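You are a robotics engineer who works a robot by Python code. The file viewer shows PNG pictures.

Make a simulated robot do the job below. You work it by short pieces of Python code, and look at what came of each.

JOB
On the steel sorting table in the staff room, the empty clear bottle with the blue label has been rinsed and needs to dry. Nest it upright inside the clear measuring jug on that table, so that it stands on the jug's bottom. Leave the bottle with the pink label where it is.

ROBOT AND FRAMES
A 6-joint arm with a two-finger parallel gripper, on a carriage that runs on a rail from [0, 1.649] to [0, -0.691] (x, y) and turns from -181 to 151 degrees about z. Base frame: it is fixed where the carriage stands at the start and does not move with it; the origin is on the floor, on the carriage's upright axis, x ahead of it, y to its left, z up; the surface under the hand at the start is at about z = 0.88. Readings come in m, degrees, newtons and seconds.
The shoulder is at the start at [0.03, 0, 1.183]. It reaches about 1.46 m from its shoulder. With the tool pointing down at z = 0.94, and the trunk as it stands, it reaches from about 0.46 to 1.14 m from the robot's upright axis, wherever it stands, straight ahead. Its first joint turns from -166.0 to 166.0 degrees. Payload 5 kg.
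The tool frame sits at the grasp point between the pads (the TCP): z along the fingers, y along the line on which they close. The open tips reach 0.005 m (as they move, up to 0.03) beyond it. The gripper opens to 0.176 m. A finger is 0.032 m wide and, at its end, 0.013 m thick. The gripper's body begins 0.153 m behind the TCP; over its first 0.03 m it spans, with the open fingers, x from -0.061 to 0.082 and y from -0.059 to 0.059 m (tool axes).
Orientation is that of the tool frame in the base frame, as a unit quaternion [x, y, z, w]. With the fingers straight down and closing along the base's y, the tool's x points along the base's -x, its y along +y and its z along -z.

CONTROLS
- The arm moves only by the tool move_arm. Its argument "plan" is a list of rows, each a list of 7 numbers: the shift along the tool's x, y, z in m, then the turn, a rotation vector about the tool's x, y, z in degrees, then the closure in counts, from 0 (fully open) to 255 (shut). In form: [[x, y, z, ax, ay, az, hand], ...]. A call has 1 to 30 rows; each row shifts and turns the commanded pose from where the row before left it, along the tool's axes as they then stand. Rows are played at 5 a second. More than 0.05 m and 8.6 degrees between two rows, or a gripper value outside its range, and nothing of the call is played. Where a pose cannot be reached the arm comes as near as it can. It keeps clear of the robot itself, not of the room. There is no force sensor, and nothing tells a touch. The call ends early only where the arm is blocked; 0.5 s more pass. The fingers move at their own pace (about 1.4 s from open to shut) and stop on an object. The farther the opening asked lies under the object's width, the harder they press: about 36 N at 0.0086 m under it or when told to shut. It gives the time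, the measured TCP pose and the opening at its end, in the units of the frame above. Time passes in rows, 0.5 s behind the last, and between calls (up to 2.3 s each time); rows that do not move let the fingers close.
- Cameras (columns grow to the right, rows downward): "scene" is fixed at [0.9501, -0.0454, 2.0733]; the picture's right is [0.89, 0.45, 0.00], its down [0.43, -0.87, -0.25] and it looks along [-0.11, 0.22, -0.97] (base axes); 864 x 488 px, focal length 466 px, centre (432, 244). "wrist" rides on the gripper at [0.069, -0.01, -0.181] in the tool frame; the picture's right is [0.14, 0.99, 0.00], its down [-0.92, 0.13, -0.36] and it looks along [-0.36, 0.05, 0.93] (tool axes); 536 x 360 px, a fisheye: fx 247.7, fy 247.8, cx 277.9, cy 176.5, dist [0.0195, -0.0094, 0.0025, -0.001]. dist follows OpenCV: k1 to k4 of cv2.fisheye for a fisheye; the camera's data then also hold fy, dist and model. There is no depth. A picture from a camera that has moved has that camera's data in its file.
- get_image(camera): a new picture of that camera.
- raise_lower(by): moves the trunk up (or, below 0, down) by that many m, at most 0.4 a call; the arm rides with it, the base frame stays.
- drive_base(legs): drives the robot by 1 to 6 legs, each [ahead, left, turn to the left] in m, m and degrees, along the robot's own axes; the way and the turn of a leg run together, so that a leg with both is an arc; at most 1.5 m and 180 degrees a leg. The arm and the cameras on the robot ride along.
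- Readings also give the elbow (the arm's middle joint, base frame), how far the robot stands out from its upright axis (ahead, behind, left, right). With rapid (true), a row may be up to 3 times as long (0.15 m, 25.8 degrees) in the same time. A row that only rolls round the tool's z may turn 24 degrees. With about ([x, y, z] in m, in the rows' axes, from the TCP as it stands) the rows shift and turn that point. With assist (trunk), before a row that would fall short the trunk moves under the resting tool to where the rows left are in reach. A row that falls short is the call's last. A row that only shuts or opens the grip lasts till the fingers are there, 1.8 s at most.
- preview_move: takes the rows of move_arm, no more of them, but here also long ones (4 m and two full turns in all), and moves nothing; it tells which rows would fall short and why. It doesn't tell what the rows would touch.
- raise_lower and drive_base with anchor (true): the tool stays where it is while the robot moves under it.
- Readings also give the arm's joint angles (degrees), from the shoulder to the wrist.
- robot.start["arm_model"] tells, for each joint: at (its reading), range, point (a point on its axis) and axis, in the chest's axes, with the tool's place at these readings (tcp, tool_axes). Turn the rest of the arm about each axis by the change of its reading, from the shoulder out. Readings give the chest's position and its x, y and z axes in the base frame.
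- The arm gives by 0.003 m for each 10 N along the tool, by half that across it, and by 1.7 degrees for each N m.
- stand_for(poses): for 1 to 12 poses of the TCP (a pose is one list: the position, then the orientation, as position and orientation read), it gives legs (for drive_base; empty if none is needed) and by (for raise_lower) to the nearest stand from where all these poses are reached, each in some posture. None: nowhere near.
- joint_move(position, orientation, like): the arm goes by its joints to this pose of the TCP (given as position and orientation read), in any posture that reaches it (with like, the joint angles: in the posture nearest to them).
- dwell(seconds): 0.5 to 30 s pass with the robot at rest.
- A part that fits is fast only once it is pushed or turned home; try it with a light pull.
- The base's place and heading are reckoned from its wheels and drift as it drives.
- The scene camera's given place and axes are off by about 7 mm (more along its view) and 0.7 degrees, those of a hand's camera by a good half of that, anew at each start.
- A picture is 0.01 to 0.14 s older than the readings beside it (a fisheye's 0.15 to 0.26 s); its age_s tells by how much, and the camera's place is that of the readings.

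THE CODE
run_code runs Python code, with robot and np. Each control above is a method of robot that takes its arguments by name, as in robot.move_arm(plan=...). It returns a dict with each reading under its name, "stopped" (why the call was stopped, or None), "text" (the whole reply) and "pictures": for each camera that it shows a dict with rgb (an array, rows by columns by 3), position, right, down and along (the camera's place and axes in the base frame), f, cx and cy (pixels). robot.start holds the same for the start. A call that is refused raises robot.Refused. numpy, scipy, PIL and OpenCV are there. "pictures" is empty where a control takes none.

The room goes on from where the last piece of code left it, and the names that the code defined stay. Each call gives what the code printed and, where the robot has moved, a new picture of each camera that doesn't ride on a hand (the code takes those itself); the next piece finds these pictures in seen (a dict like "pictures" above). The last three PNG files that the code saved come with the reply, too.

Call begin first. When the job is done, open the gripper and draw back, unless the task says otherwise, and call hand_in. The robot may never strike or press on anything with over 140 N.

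Request:
begin()

```text
The code runs in /workdir/runs/start0.
time: 0.0
position: [0.7104, -0.2702, 1.2373]
orientation: [0.0, 1.0, 0.0, 0.0]
grip_width: 0.176
joint angles: [21.6, 23.5, 0.0, 95.8, 0.0, 60.7, -21.6]
elbow: [0.3062, -0.1112, 1.761]
trunk travel left (down, up): [-0.15, 0.2]
robot x, y, heading: [0.001, 0.0013, 0.3]
stands out: [0.776, 0.247, 1.879, 0.921]
chest position: [-0.0016, 0.0, 1.1833]
chest axes: [[1.0, 0.0, 0.0], [0.0, 1.0, 0.0], [0.0, 0.0, 1.0]]
at 0 s; pictures: scene
```

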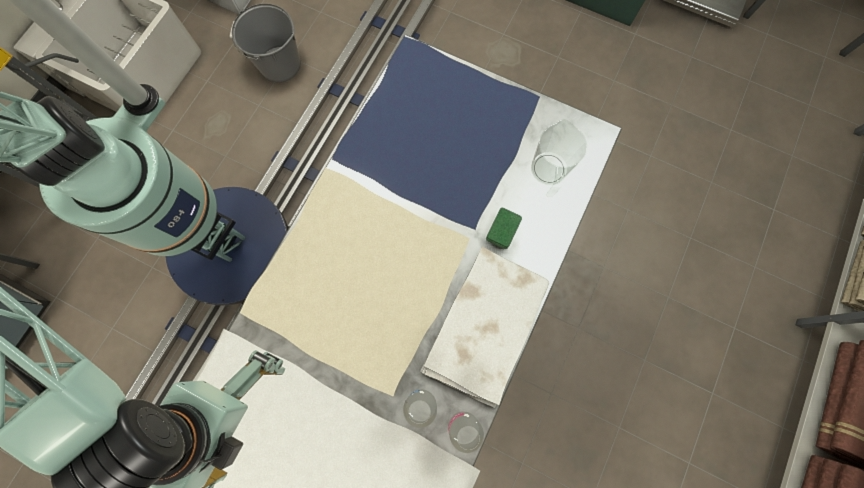

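```python
from PIL import Image
import cv2, json
def show(d):
    for k,v in d.items():
        if k=='pictures':
            for c,p in v.items():
                print(c,{a:(b if a!='rgb' else b.shape) for a,b in p.items()})
        else: print(k,':',v)
show(robot.start)
r=robot.get_image(camera='wrist')
show(r)
Image.fromarray(r['pictures']['wrist']['rgb']).resize((1072,720),Image.LANCZOS).save('w.png')
s=robot.start['pictures']['scene']['rgb']
Image.fromarray(s[370:470,380:510]).resize((1040,800),Image.LANCZOS).save('b.png')
Image.fromarray(s[100:210,500:620]).resize((960,880),Image.LANCZOS).save('j.png')
```

```text
stopped : None
text : time: 0.0
position: [0.7104, -0.2702, 1.2373]
orientation: [0.0, 1.0, 0.0, 0.0]
grip_width: 0.176
joint angles: [21.6, 23.5, 0.0, 95.8, 0.0, 60.7, -21.6]
elbow: [0.3062, -0.1112, 1.761]
trunk travel left (down, up): [-0.15, 0.2]
robot x, y, heading: [0.001, 0.0013, 0.3]
stands out: [0.776, 0.247, 1.879, 0.921]
chest position: [-0.0016, 0.0, 1.1833]
chest axes: [[1.0, 0.0, 0.0], [0.0, 1.0, 0.0], [0.0, 0.0, 1.0]]
time : 0.0
position : [0.7104, -0.2702, 1.2373]
orientation : [0.0, 1.0, 0.0, 0.0]
grip_width : 0.176
joint angles : [21.6, 23.5, 0.0, 95.8, 0.0, 60.7, -21.6]
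elbow : [0.3062, -0.1112, 1.761]
trunk travel left (down, up) : [-0.15, 0.2]
robot x, y, heading : [0.001, 0.0013, 0.3]
stands out : [0.776, 0.247, 1.879, 0.921]
chest position : [-0.0016, 0.0, 1.1833]
chest axes : [[1.0, 0.0, 0.0], [0.0, 1.0, 0.0], [0.0, 0.0, 1.0]]
scene {'position': array([ 0.9501, -0.0454,  2.0733]), 'right': array([0.8935, 0.449 , 0.    ]), 'down': array([ 0.4347, -0.8652, -0.2499]), 'along': array([-0.1122,  0.2233, -0.9683]), 'f': 465.9, 'cx': 432.0, 'cy': 244.0, 'age_s': 0.034, 'rgb': (488, 864, 3)}
wrist {'position': array([ 0.6415, -0.2785,  1.4172]), 'right': array([-0.1368,  0.9906,  0.001 ]), 'down': array([0.9231, 0.1272, 0.363 ]), 'along': array([ 0.3594,  0.0506, -0.9318]), 'f': 247.7, 'cx': 277.9, 'cy': 176.5, 'fy': 247.8, 'dist': array([ 0.0195, -0.0094,  0.0025, -0.001 ]), 'model': 'fisheye', 'age_s': 0.197, 'rgb': (360, 536, 3)}
arm_model : {'at': [21.58, 23.47, 0.0, 95.84, 0.0, 60.69, -21.58], 'range': [[-164.0, 164.0], [-84.0, 118.0], [0.0, 0.0], [2.0, 147.0], [-164.0, 164.0], [-115.0, 115.0], [-172.0, 172.0]], 'point': [[0.03, 0.0, -0.178], [0.03, 0.0, 0.0], [0.1022, -0.0286, 0.1788], [0.309, -0.1104, 0.5779], [0.4515, -0.1667, 0.5435], [0.7109, -0.2693, 0.3869], [0.7109, -0.2693, 0.3169]], 'axis': [[0.0, 0.0, -1.0], [0.3679, 0.9299, 0.0], [0.0, 0.0, 0.0], [0.3679, 0.9299, 0.0], [0.8108, -0.3208, -0.4895], [0.3678, 0.9299, -0.0001], [0.0, -0.0001, -1.0]], 'slides': [False, False, False, False, False, False, False], 'tcp': [0.7109, -0.2694, 0.0539], 'tool_axes': [[-1.0, 0.0001, 0.0], [0.0001, 1.0, -0.0001], [0.0, -0.0001, -1.0]]}
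stopped : None
text : taken
taken : 
wrist {'position': array([ 0.6415, -0.2785,  1.4172]), 'right': array([-0.1368,  0.9906,  0.001 ]), 'down': array([0.9231, 0.1272, 0.363 ]), 'along': array([ 0.3594,  0.0506, -0.9318]), 'f': 247.7, 'cx': 277.9, 'cy': 176.5, 'fy': 247.8, 'dist': array([ 0.0195, -0.0094,  0.0025, -0.001 ]), 'model': 'fisheye', 'age_s': 0.197, 'rgb': (360, 536, 3)}
at 0 s; pictures: w.png, b.png, j.png
```

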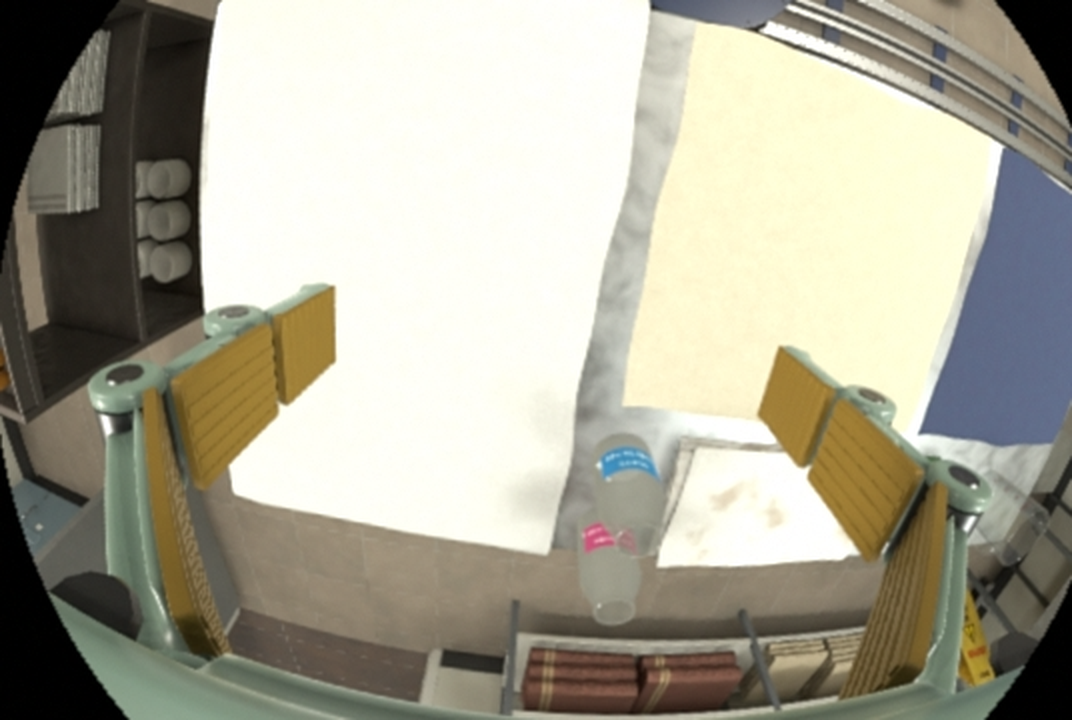

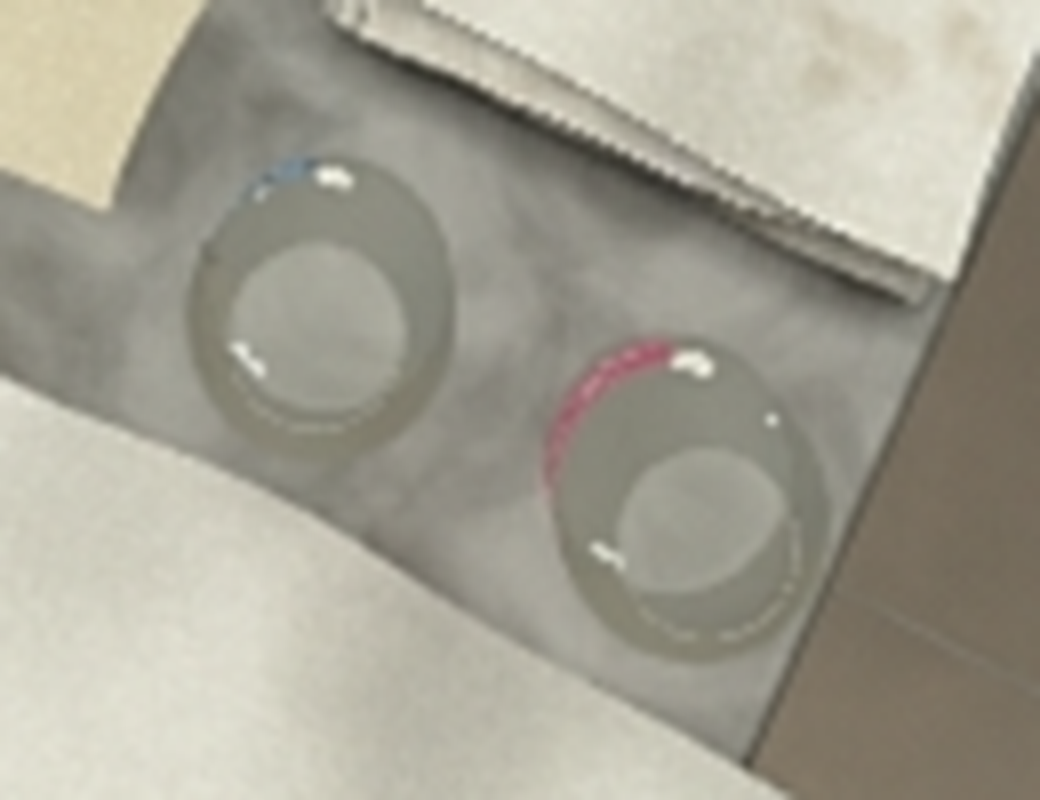

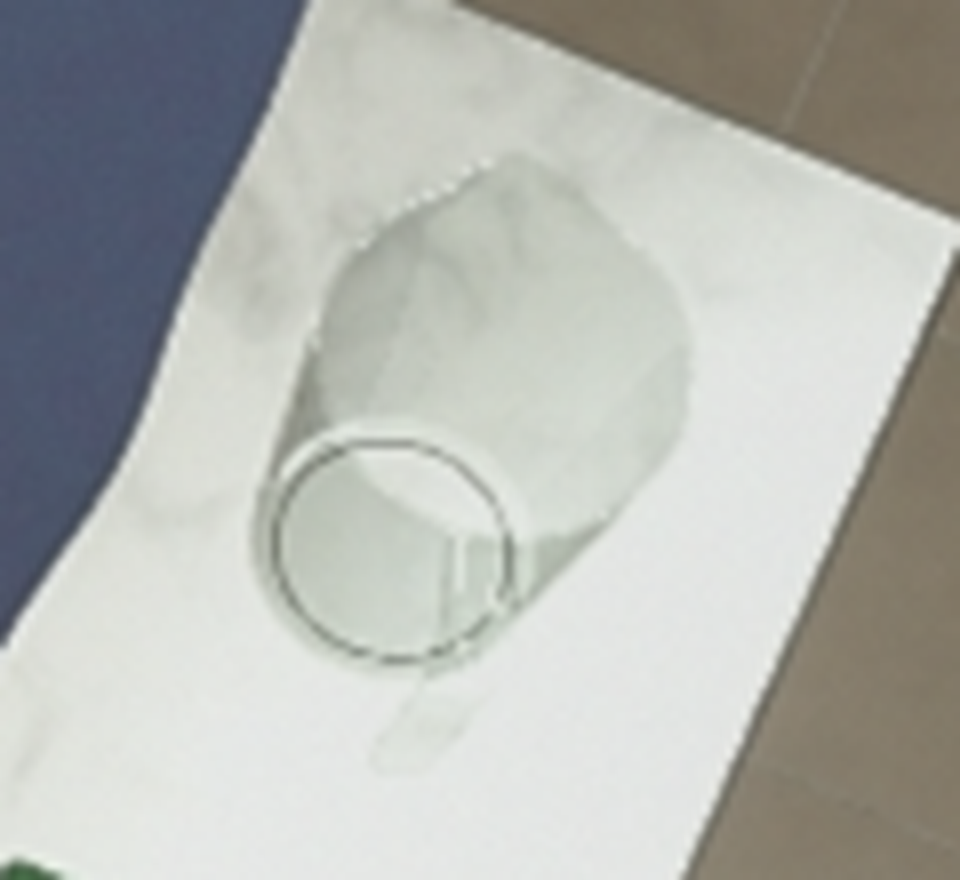

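```python
from scipy.spatial.transform import Rotation as Rot
from scipy.optimize import least_squares
np.set_printoptions(precision=4,suppress=True)
def ray(p,u,v):
    if p.get('model')=='fisheye':
        x=(u-p['cx'])/p['f']; y=(v-p['cy'])/p['fy']; td=np.hypot(x,y); k=p['dist']; t=td
        for _ in range(20):
            t=td/(1+k[0]*t**2+k[1]*t**4+k[2]*t**6+k[3]*t**8)
        s=np.sin(t)/max(td,1e-9); d=np.array([x*s,y*s,np.cos(t)])
    else:
        d=np.array([(u-p['cx'])/p['f'],(v-p['cy'])/p['f'],1.]); d/=np.linalg.norm(d)
    return d[0]*np.array(p['right'])+d[1]*np.array(p['down'])+d[2]*np.array(p['along'])
def proj(p,X):
    X=np.atleast_2d(X)-np.array(p['position'])
    x=X@p['right'];y=X@p['down'];z=X@p['along']
    if p.get('model')=='fisheye':
        r=np.hypot(x,y);t=np.arctan2(r,z);k=p['dist']
        td=t*(1+k[0]*t**2+k[1]*t**4+k[2]*t**6+k[3]*t**8)
        return np.stack([p['cx']+p['f']*td*x/np.maximum(r,1e-9),p['cy']+p['fy']*td*y/np.maximum(r,1e-9)],1)
    return np.stack([p['cx']+p['f']*x/z,p['cy']+p['f']*y/z],1)
def atz(p,u,v,z):
    d=ray(p,u,v);o=np.array(p['position']);return o+d*(z-o[2])/d[2]
def tri(obs):
    A=np.zeros((3,3));b=np.zeros(3)
    for p,u,v in obs:
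        d=ray(p,u,v);M=np.eye(3)-np.outer(d,d);A+=M;b+=M@np.array(p['position'])
    X=np.linalg.solve(A,b)
    return X,[ (proj(p,X)[0]-[u,v]).round(1) for p,u,v in obs]
S0=robot.start['pictures']['scene'];W0=r['pictures']['wrist']
print('blue base',atz(S0,420.5,406,0.88),atz(W0,312,231,0.88))
print('pink base',atz(S0,464,428,0.88))
print('jug base',atz(S0,549,169,0.88))
print('blue top',tri([(S0,420,411),(W0,318.5,269)]))
print('pink top',tri([(S0,468.5,438),(W0,307,305)]))
print('corner cream',tri([(S0,393.5,396),(W0,312,203)]))
print('corner table',atz(S0,620,128,.88),atz(S0,405,36,.88))
print('sponge',atz(S0,503,229,.9))
```

```text
blue base [ 0.9692 -0.1456  0.88  ] [ 0.9875 -0.1404  0.88  ]
pink base [ 1.0853 -0.1433  0.88  ]
jug base [1.0044 0.5658 0.88  ]
blue top (array([ 0.9722, -0.1452,  1.0417]), [array([-0. ,  2.2]), array([ 2. , -0.7])])
pink top (array([ 1.0847, -0.1465,  1.0456]), [array([-0.1,  2. ]), array([ 1.6, -0.5])])
corner cream (array([ 0.9015, -0.1562,  0.8867]), [array([0.1, 1.1]), array([ 1. , -0.5])])
corner table [1.1346 0.771  0.88  ] [0.4514 0.7674 0.88  ]
sponge [0.9623 0.3451 0.9   ]
at 0 s; pictures: none, as the robot has not moved
```

```python
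cur={'p':np.array(robot.start['position']),'R':Rot.from_quat(robot.start['orientation']),'g':0,'last':robot.start}
def upd(r):
    cur['p']=np.array(r['position']);cur['R']=Rot.from_quat(r['orientation']);cur['last']=r
def brief(r):
    print('t',r['time'],'pos',r['position'],'q',r['orientation'],'w',r['grip_width'],'J',r['joint angles'],'stopped',r['stopped'],'base',r['robot x, y, heading'],'chest',r['chest position'])
def rows_to(p,R,g=None,step=0.03,astep=6.,p0=None,R0=None,ease=False):
    p0=cur['p'] if p0 is None else p0;R0=cur['R'] if R0 is None else R0
    g=cur['g'] if g is None else g
    p=np.array(p,float);rv=(R0.inv()*R).as_rotvec()
    n=int(max(1,np.ceil(np.linalg.norm(p-p0)/step),np.ceil(np.degrees(np.linalg.norm(rv))/astep)))
    if ease:
        n=int(np.ceil(n*1.58))+1; ss=0.5-0.5*np.cos(np.pi*np.arange(n+1)/n)
    else: ss=np.arange(n+1)/n
    rows=[]
    for i in range(n):
        Ri=R0*Rot.from_rotvec(rv*ss[i]);ds=ss[i+1]-ss[i]
        rows.append([*map(float,Ri.inv().apply((p-p0)*ds)),*map(float,np.degrees(rv*ds)),g])
    return rows
def go(p,R=None,g=None,step=0.03,astep=6.,ease=False,pv=True):
    R=cur['R'] if R is None else R
    rows=rows_to(p,R,g,step,astep,ease=ease)
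    if g is not None: cur['g']=g
    for i in range(0,len(rows),30):
        r=robot.move_arm(plan=rows[i:i+30]);upd(r)
        if r['stopped']: break
    brief(r)
    if r['stopped']: print(r['text'])
    return r
def prev(p,R):
    rv=np.degrees((cur['R'].inv()*R).as_rotvec())
    rows=rows_to(p,R,step=0.05,astep=8)
    print(robot.preview_move(plan=rows[:30])['text'])
DOWN=Rot.from_quat([0,1,0,0])
def ori(yaw=0,pitch=0):
    # pitch>0: fingers lean toward the heading 'yaw'
    return Rot.from_euler('z',yaw,degrees=True)*Rot.from_euler('y',-pitch,degrees=True)*DOWN
views={}
def wr(name,scale=2,save=True):
    p=robot.get_image(camera='wrist')['pictures']['wrist'];p['tp']=cur['p'].copy();p['tR']=cur['R'];views[name]=p
    if save: Image.fromarray(p['rgb']).resize((536*scale,360*scale),Image.LANCZOS).save(name+'.png')
    return p
print(ori(0,30).apply([0,0,1]))
prev([0.85,-0.145,1.13],ori(0,25))
```

```text
[ 0.5    0.    -0.866]
every row is in reach
at 0 s; pictures: scene
```

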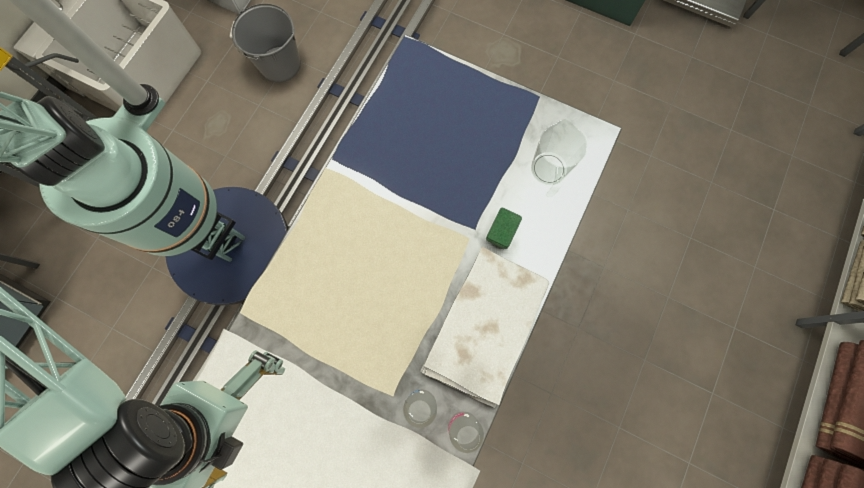

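```python
go([0.85,-0.145,1.10],ori(0,25));wr('v1')
go([0.85,-0.145,0.99],ori(0,45));wr('v2')
```

```text
t 2.2 pos [0.8505, -0.1424, 1.1001] q [0.001, 0.976, -0.001, 0.217] w 0.176 J [11.9, 29.0, 0.0, 110.4, 17.1, 16.8, -27.1] stopped None base [0.001, 0.0013, 0.3] chest [-0.0013, 0.0001, 1.1833]
t 5.3 pos [0.8507, -0.1475, 0.9879] q [0.001, 0.924, -0.002, 0.383] w 0.176 J [14.1, 38.1, 0.0, 126.9, 160.4, 30.6, -173.0] stopped None base [0.001, 0.0013, 0.3] chest [-0.0013, -0.0001, 1.1833]
at 5 s; pictures: scene, v1.png, v2.png
```

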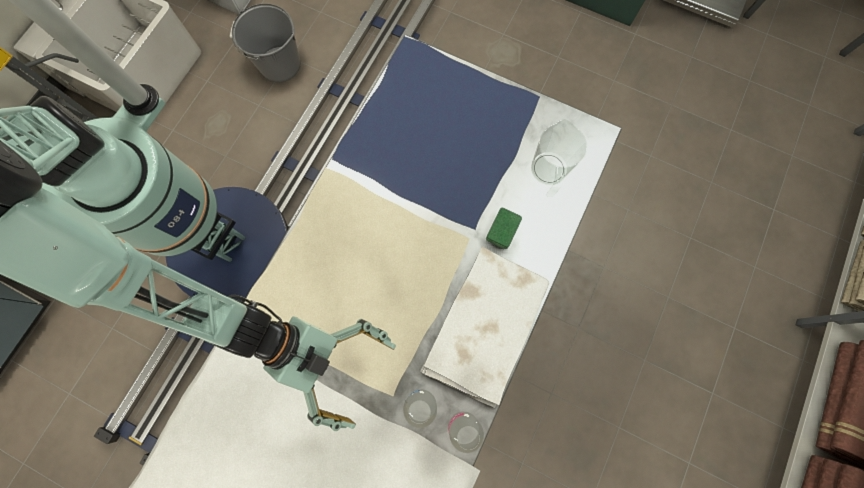

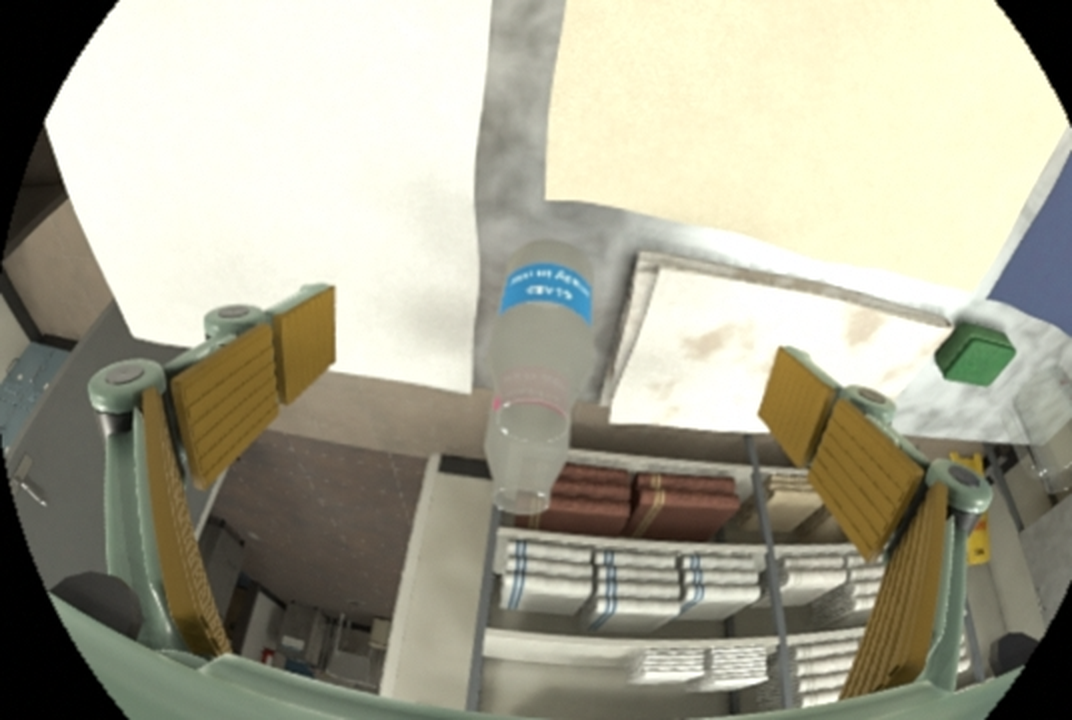

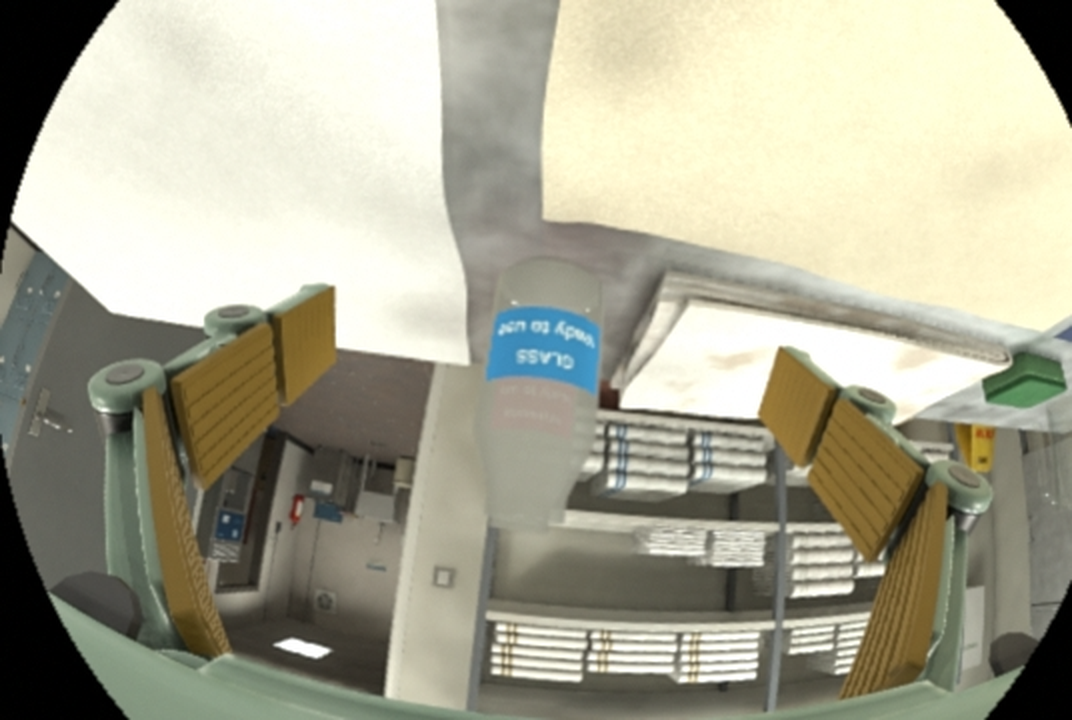

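```python
def crop(p,box,scale,name,gain=None,pts=None,grid=True):
    x0,y0,x1,y1=box
    im=p['rgb'][y0:y1,x0:x1].astype(np.float32)
    if gain is not None:
        im=np.clip((im-gain[0])/(gain[1]-gain[0])*255,0,255)
    im=cv2.resize(im,None,fx=scale,fy=scale,interpolation=cv2.INTER_CUBIC).clip(0,255).astype(np.uint8).copy()
    if grid:
        for u in range((x0//10+1)*10,x1,10):
            X=int((u-x0+.5)*scale);cv2.line(im,(X,0),(X,8),(255,0,0),1)
            if u%20==0: cv2.putText(im,str(u),(X-14,22),0,0.45,(255,0,0),1)
        for v in range((y0//10+1)*10,y1,10):
            Y=int((v-y0+.5)*scale);cv2.line(im,(0,Y),(8,Y),(255,0,0),1)
            if v%20==0: cv2.putText(im,str(v),(10,Y+4),0,0.45,(255,0,0),1)
    if pts is not None:
        for P,c in pts:
            for u,v in P: cv2.circle(im,(int((u-x0+.5)*scale),int((v-y0+.5)*scale)),1,c,-1)
    Image.fromarray(im).save(name+'.png');return im
crop(views['v2'],(215,115,325,280),6,'c1',gain=(70,220))
crop(views['v1'],(215,105,325,270),6,'c2',gain=(70,220))
print({k:v for k,v in views['v2'].items() if k!='rgb'})
```

```text
{'position': array([ 0.6721, -0.1559,  1.0672]), 'right': array([-0.0959,  0.9906, -0.0983]), 'down': array([0.3972, 0.1286, 0.9086]), 'along': array([ 0.9127,  0.0481, -0.4059]), 'f': 247.7, 'cx': 277.9, 'cy': 176.5, 'fy': 247.8, 'dist': array([ 0.0195, -0.0094,  0.0025, -0.001 ]), 'model': 'fisheye', 'age_s': 0.204, 'tp': array([ 0.8507, -0.1475,  0.9879]), 'tR': Rotation.from_matrix(array([[-0.7068,  0.0034,  0.7074],
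                            [ 0.0003,  1.    , -0.0045],
                            [-0.7075, -0.0029, -0.7068]]))}
at 5 s; pictures: c1.png, c2.png
```

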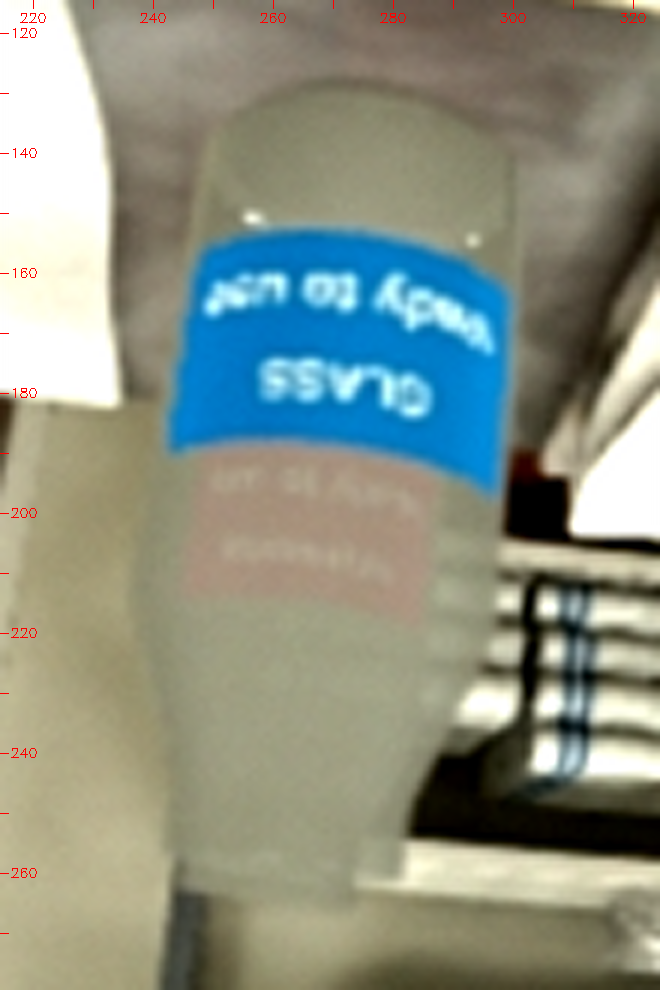

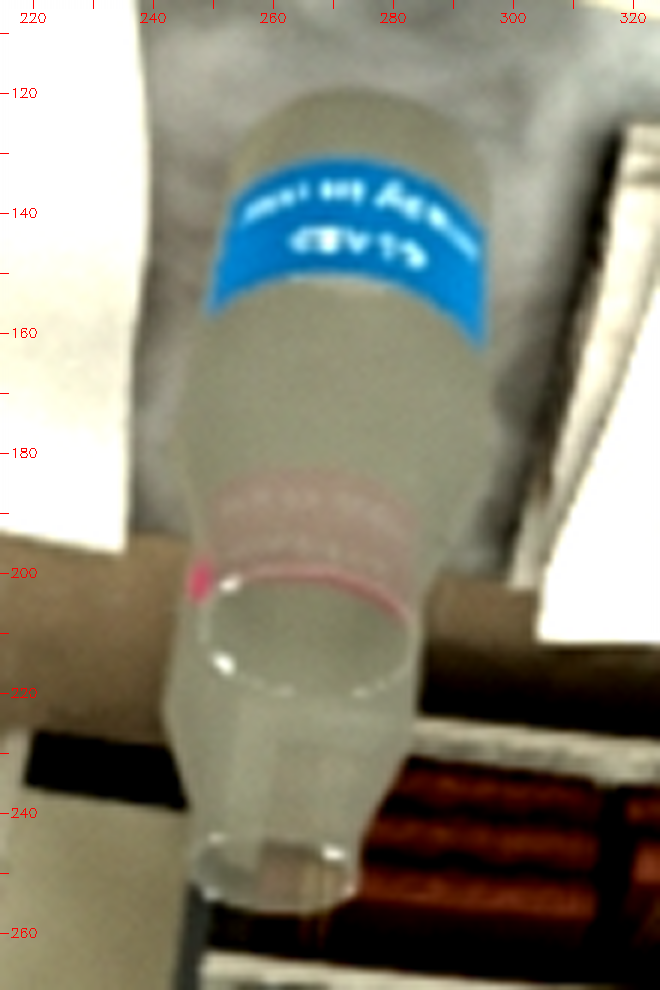

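```python
V1,V2=views['v1'],views['v2']
X,e=tri([(V1,266,209.8),(V2,262,258.5),(W0,318.5,269)]);print(X,e)
X2,e=tri([(V1,266,209.8),(V2,262,258.5),(W0,318.5,269),(S0,420,411)]);print(X2,e)
def width(p,a,b,X):
    d=np.linalg.norm(X-p['position']);ang=np.arccos(ray(p,*a)@ray(p,*b));return 2*d*np.sin(ang/2)
print('neck',width(V1,(248,207),(284,212),X),width(V2,(242,255),(282,260),X))
print('body',width(V2,(242.5,188),(298,196),np.array([X[0],X[1],0.96])))
print('corner',tri([(V1,272.5,99.5),(V2,271,109),(W0,312,203)]))
print('label near pts',tri([(V1,272,131),(V2,273,152.5)]),tri([(V1,270.5,150),(V2,269,187.5)]),tri([(V1,273.5,119),(V2,274.5,127.5)]))
def circ(c,r,z,n=60):
    t=np.linspace(0,2*np.pi,n,endpoint=False);return np.stack([c[0]+r*np.cos(t),c[1]+r*np.sin(t),np.full(n,z)],1)
print(robot.preview_move(plan=rows_to([0.85,-0.145,1.15],ori(0,0),step=.05,astep=8))['text'])
```

```text
[ 0.9756 -0.1481  1.0423] [array([-0.5, -1.1]), array([0.1, 0.2]), array([0.3, 0.6])]
[ 0.9724 -0.1466  1.0435] [array([ 0.8, -1.7]), array([1.4, 1.1]), array([ 1.5, -0.2]), array([-0.3,  2.9])]
neck 0.047888888955283045 0.04849357513768848
body 0.07254486204947434
corner (array([ 0.9072, -0.1586,  0.8769]), [array([ 0.2, -0.3]), array([1.5, 1.2]), array([-0.9, -0.4])])
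label near pts (array([ 0.9434, -0.1519,  0.9148]), [array([0.6, 0. ]), array([-0.7, -0.1])]) (array([ 0.9429, -0.151 ,  0.9623]), [array([ 0.2, -0. ]), array([-0.3, -0. ])]) (array([ 0.9472, -0.153 ,  0.8738]), [array([-0., -0.]), array([ 0., -0.])])
would fall short: row 2, 3, 4 (row 2: the arm can't take that pose from this posture; short by 0.006 m and 2.0 degrees; another posture of the arm reaches the last pose; with assist the robot looks for a place from which the rows are in reach)
at 5 s; pictures: scene
```

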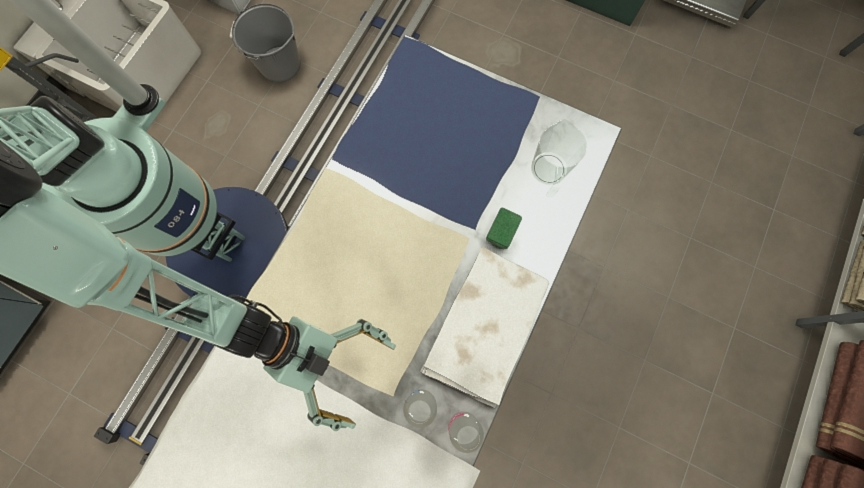

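```python
print(robot.preview_move(plan=rows_to([0.85,-0.145,1.10],ori(0,25),step=.015,astep=3))['text'])
print(robot.preview_move(plan=rows_to([0.80,-0.145,1.20],ori(0,45),step=.03,astep=3))['text'])
```

```text
every row is in reach
every row is in reach
at 5 s; pictures: scene
```

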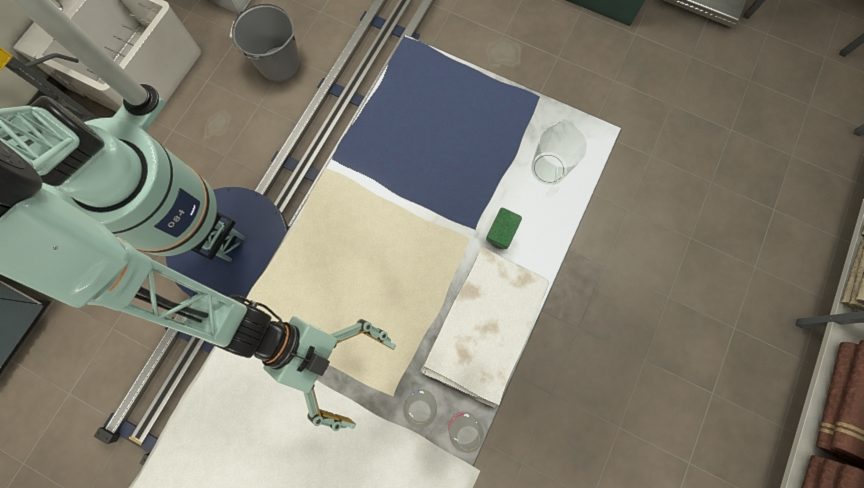

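```python
go([0.85,-0.145,1.10],ori(0,25),step=.012,astep=2)
if abs(cur['last']['joint angles'][4])<90:
    go([0.85,-0.145,1.20],ori(0,0))
    wr('v3')
```

```text
t 8.4 pos [0.8495, -0.1437, 1.101] q [-0.005, 0.977, 0.001, 0.215] w 0.176 J [12.1, 29.0, 0.0, 110.2, 18.1, 17.3, -28.8] stopped None base [0.001, 0.0013, 0.3] chest [-0.0016, -0.0001, 1.1833]
t 10.0 pos [0.8506, -0.1444, 1.2014] q [0.002, 1.0, 0.002, 0.002] w 0.176 J [10.2, 33.0, 0.0, 83.6, 0.4, 63.3, -10.2] stopped None base [0.001, 0.0013, 0.3] chest [-0.0012, 0.0, 1.1833]
at 10 s; pictures: scene, v3.png
```

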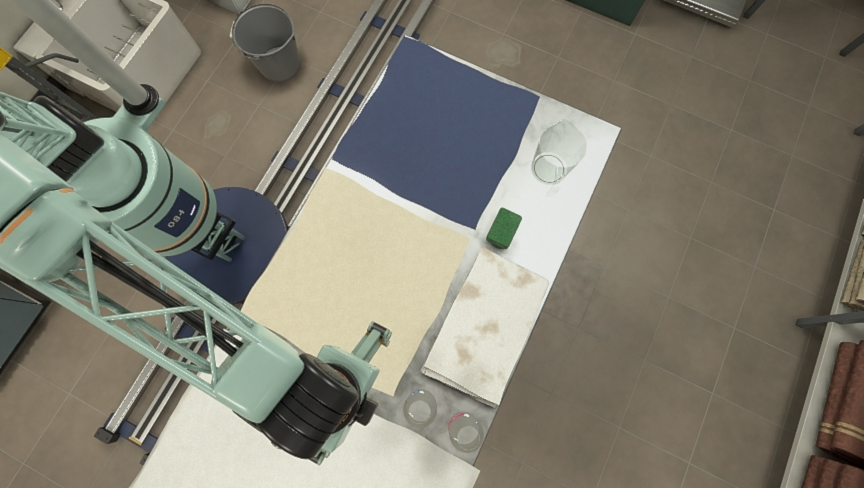

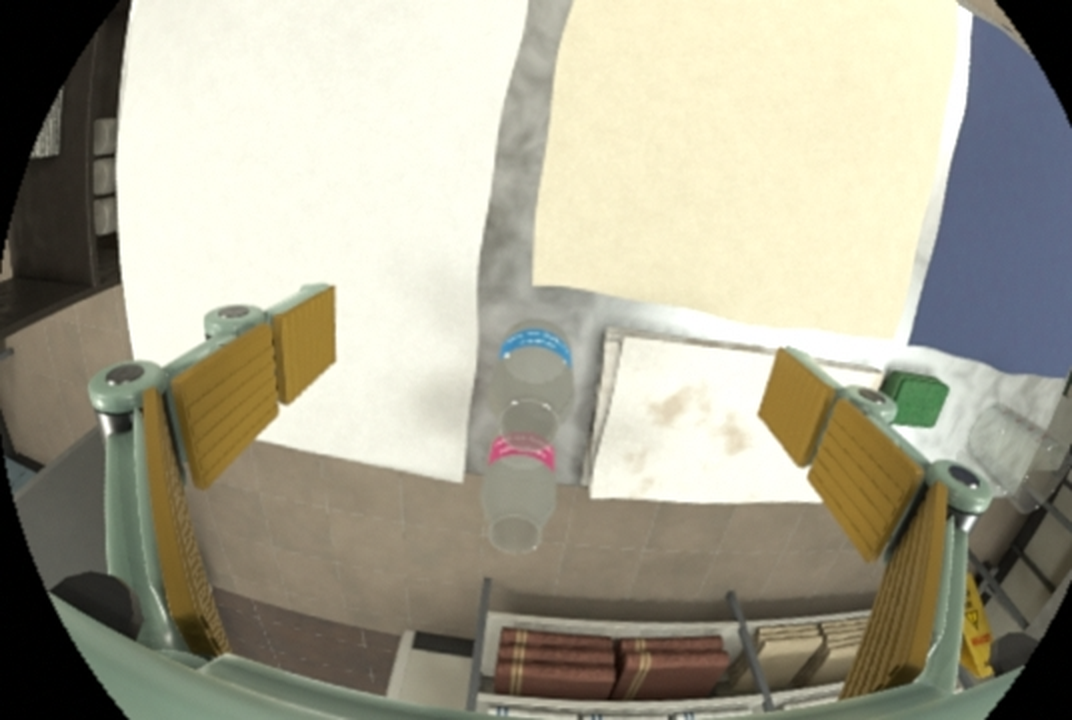

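```python
print(robot.stand_for(poses=[[0.975,-0.148,1.02,0,1,0,0],[0.975,-0.148,1.27,0,1,0,0],[1.005,0.566,1.27,0,1,0,0],[1.005,0.566,1.02,0,1,0,0]])['text'])
r=robot.raise_lower(by=0.12);upd(r);brief(r)
r=robot.drive_base(legs=[[0,0.25,0]]);upd(r);brief(r);print(r['text'])
```

```text
legs: None
by: None
t 11.9 pos [0.8492, -0.1457, 1.3192] q [0.001, 1.0, 0.003, -0.001] w 0.176 J [10.2, 33.0, 0.0, 83.6, 0.5, 63.4, -10.2] stopped None base [0.001, 0.0013, 0.3] chest [-0.0001, 0.0004, 1.3032]
t 13.9 pos [0.8492, 0.0996, 1.3206] q [0.001, 1.0, 0.003, 0.001] w 0.176 J [10.2, 33.0, 0.0, 83.6, 0.4, 63.4, -10.2] stopped None base [0.0008, 0.2429, 0.2] chest [0.0, 0.2435, 1.3031]
time: 13.9
position: [0.8492, 0.0996, 1.3206]
orientation: [0.001, 1.0, 0.003, 0.001]
grip_width: 0.176
joint angles: [10.2, 33.0, 0.0, 83.6, 0.4, 63.4, -10.2]
elbow: [0.4153, 0.1742, 1.8249]
trunk travel left (down, up): [-0.27, 0.08]
robot x, y, heading: [0.0008, 0.2429, 0.2]
stands out: [0.91, 0.247, 1.636, 1.164]
chest position: [0.0, 0.2435, 1.3031]
chest axes: [[1.0, 0.0015, 0.0], [-0.0015, 1.0, 0.0001], [0.0, -0.0001, 1.0]]
at 14 s; pictures: scene
```

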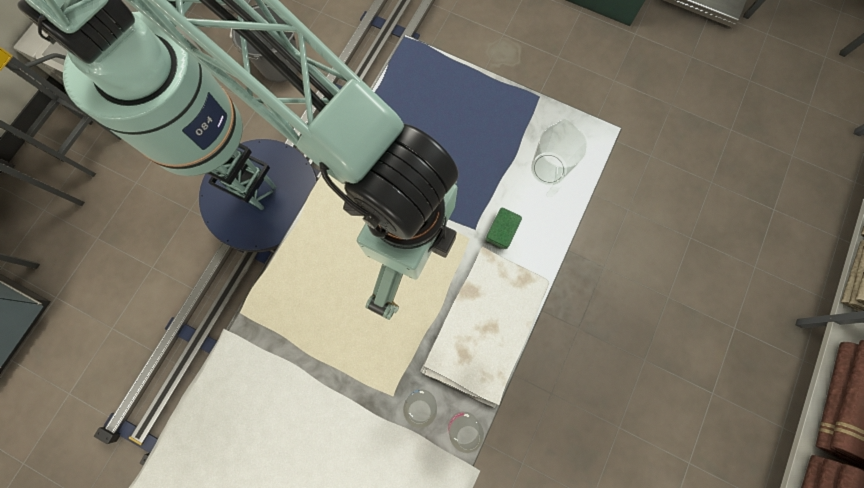

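```python
def pv_path(pts):
    p0=cur['p'];R0=cur['R'];rows=[]
    for p,R in pts:
        rows+=rows_to(p,R,step=0.15,astep=30,p0=p0,R0=R0);p0=np.array(p,float);R0=R
    print(len(rows),robot.preview_move(plan=rows)['text'])
pv_path([([0.975,-0.148,1.25],DOWN),([0.975,-0.148,1.02],DOWN)])
pv_path([([1.005,0.566,1.27],DOWN),([1.005,0.566,1.02],DOWN)])
pv_path([([1.005,0.566,1.22],DOWN),([1.005,0.566,1.02],DOWN)])
```

```text
4 every row is in reach
6 every row is in reach
6 every row is in reach
at 14 s; pictures: scene
```

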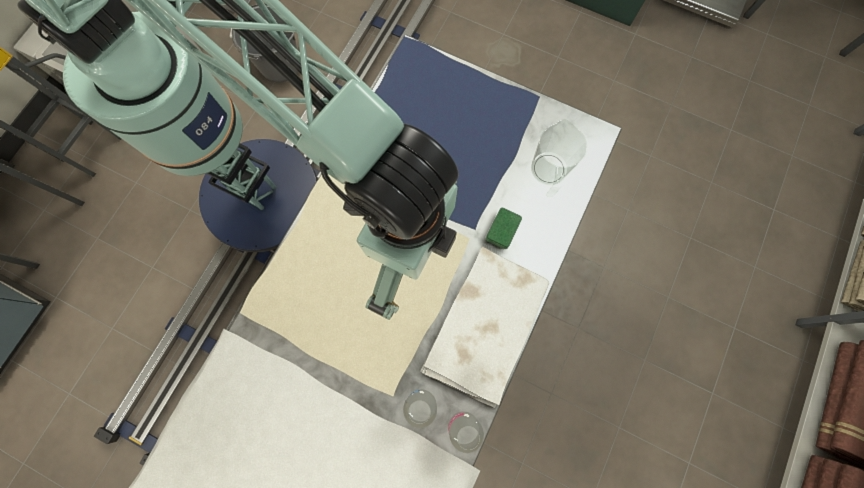

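```python
go([0.85,0.566,1.20],ori(0,0),step=0.04);wr('j1')
go([0.87,0.566,1.10],ori(0,15));wr('j2')
```

```text
t 17.7 pos [0.8492, 0.5663, 1.201] q [0.001, 1.0, -0.002, -0.002] w 0.176 J [-21.4, 41.8, 0.0, 82.1, -0.1, 56.4, 21.6] stopped None base [0.002, 0.2451, 0.3] chest [-0.0003, 0.2442, 1.3028]
t 19.0 pos [0.8691, 0.5674, 1.0987] q [-0.001, 0.991, 0.001, 0.133] w 0.176 J [-23.1, 43.1, 0.0, 96.1, -12.8, 27.3, 33.8] stopped None base [0.002, 0.2451, 0.3] chest [-0.0001, 0.2443, 1.3028]
at 19 s; pictures: scene, j1.png, j2.png
```

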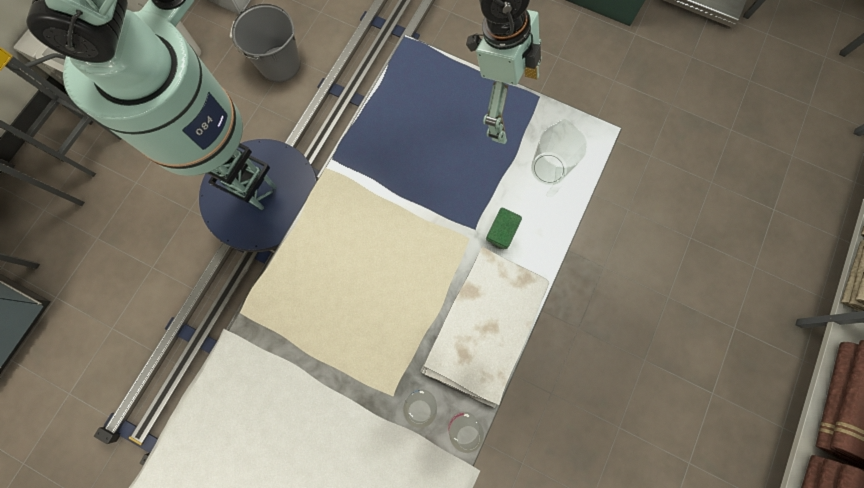

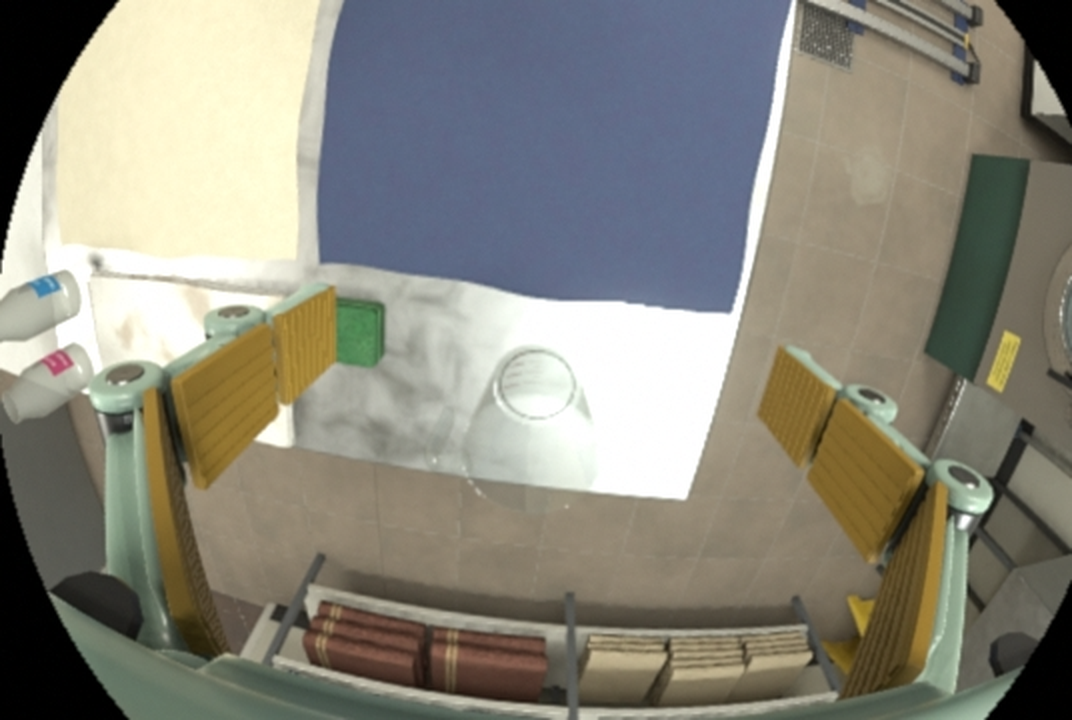

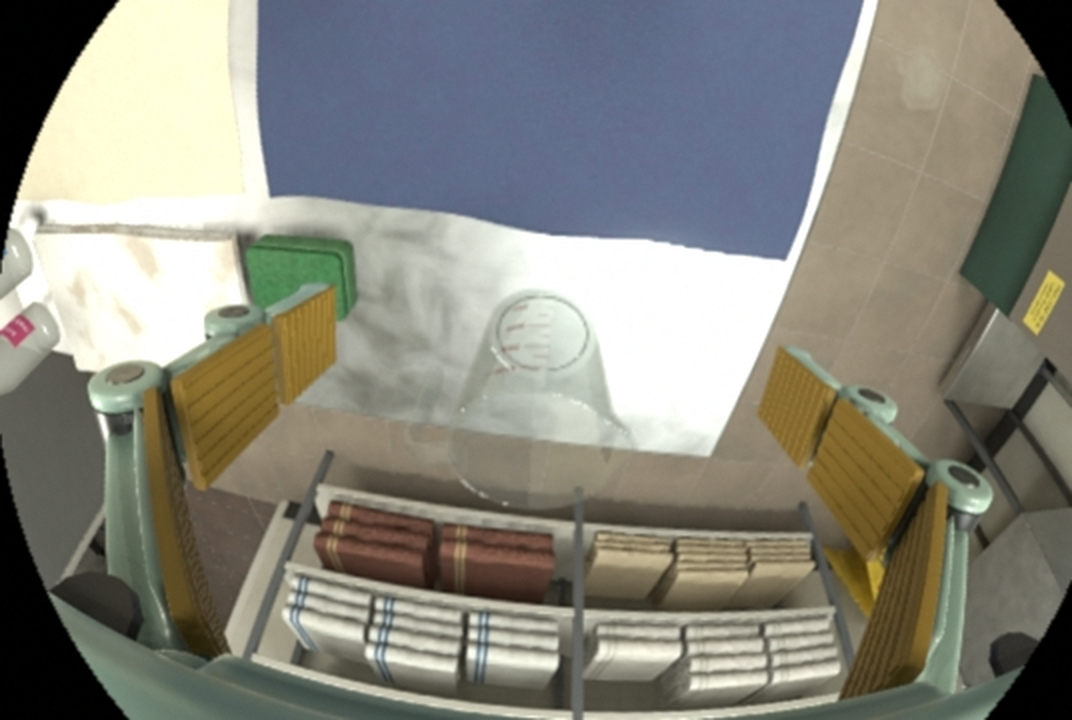

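```python
crop(views['j1'],(200,160,320,270),8,'c1',gain=(90,255))
crop(views['j2'],(190,130,335,270),7,'c2',gain=(90,255))
crop(seen['scene'],(515,105,600,205),10,'c3',gain=(140,240))
```

```text
at 19 s; pictures: c1.png, c2.png, c3.png
```

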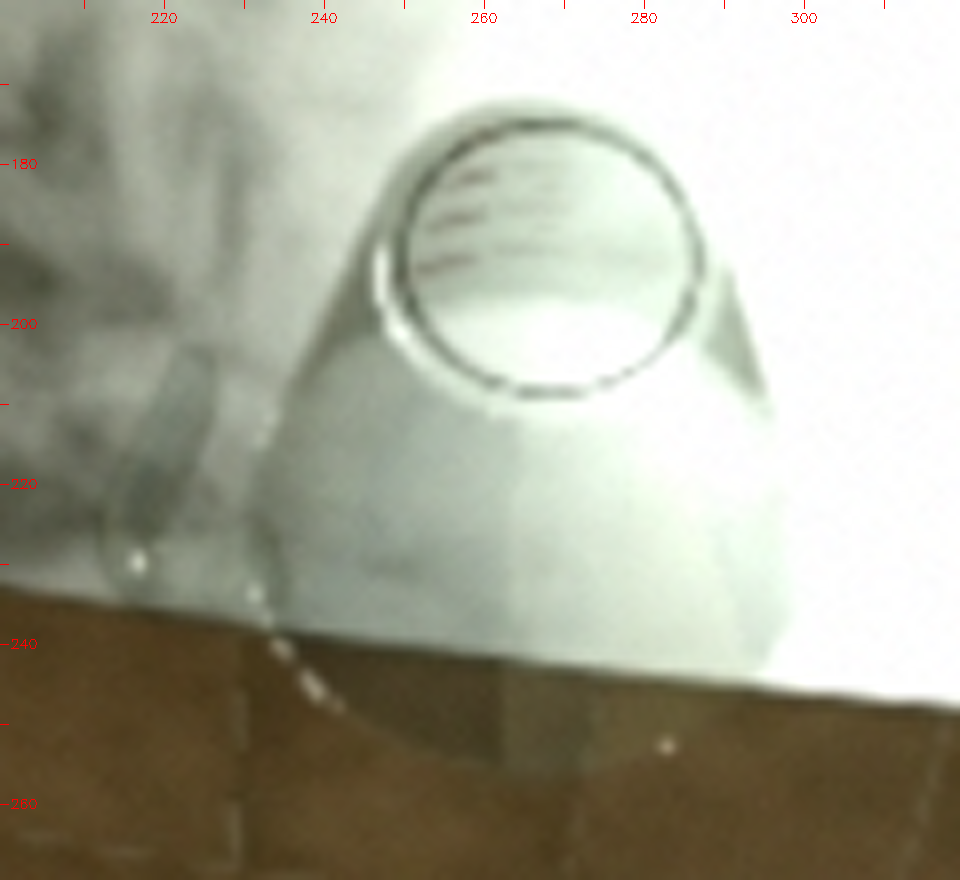

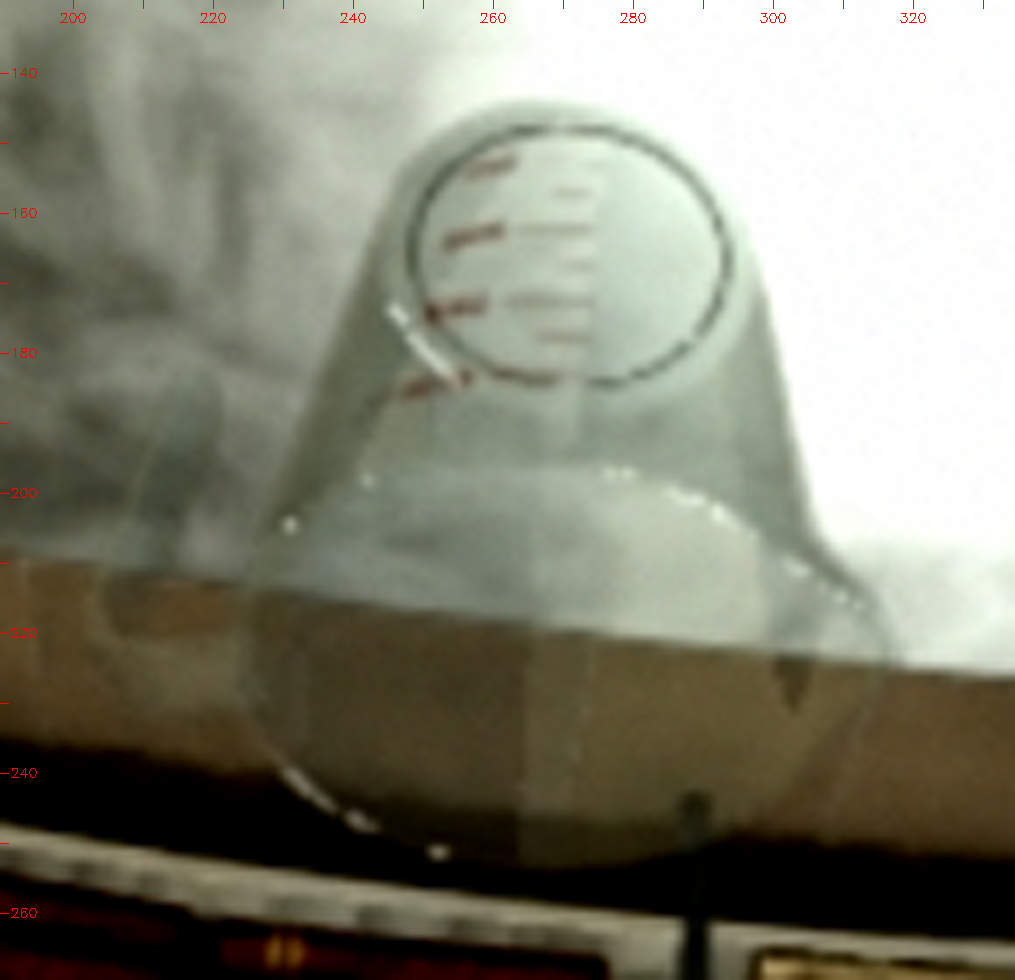

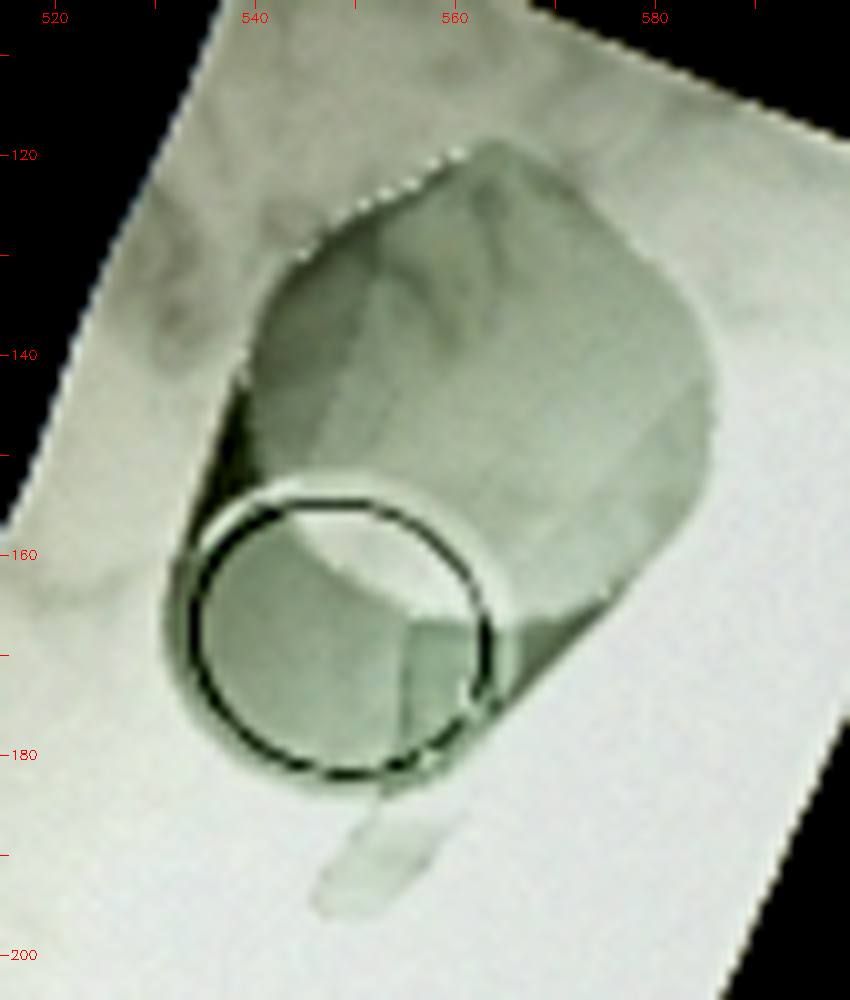

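```python
go([1.0,0.566,1.13],ori(0,0));robot.dwell(seconds=0.5);wr('j3')
go([1.0,0.566,1.13],ori(85,0),astep=8);r=robot.dwell(seconds=0.5);upd(r);wr('j4')
go([1.0,0.566,1.13],ori(170,0),astep=8);r=robot.dwell(seconds=0.5);upd(r);wr('j5')
```

```text
t 20.6 pos [1.0034, 0.5637, 1.131] q [0.001, 1.0, 0.001, -0.001] w 0.176 J [-18.0, 58.0, 0.0, 55.5, 0.3, 66.5, 18.1] stopped None base [0.002, 0.2451, 0.3] chest [0.0002, 0.2443, 1.3028]
t 23.9 pos [0.9981, 0.5659, 1.1297] q [-0.679, 0.734, 0.001, 0.001] w 0.176 J [-18.3, 57.7, 0.0, 56.4, 0.1, 65.9, -67.1] stopped None base [0.002, 0.2451, 0.3] chest [-0.0001, 0.2444, 1.3028]
t 27.2 pos [1.0014, 0.5678, 1.1288] q [0.996, -0.085, 0.003, 0.001] w 0.176 J [-18.4, 57.9, 0.0, 55.9, -0.2, 66.2, -151.6] stopped None base [0.002, 0.2451, 0.3] chest [-0.0002, 0.2443, 1.3028]
at 28 s; pictures: scene, j3.png, j4.png, j5.png
```

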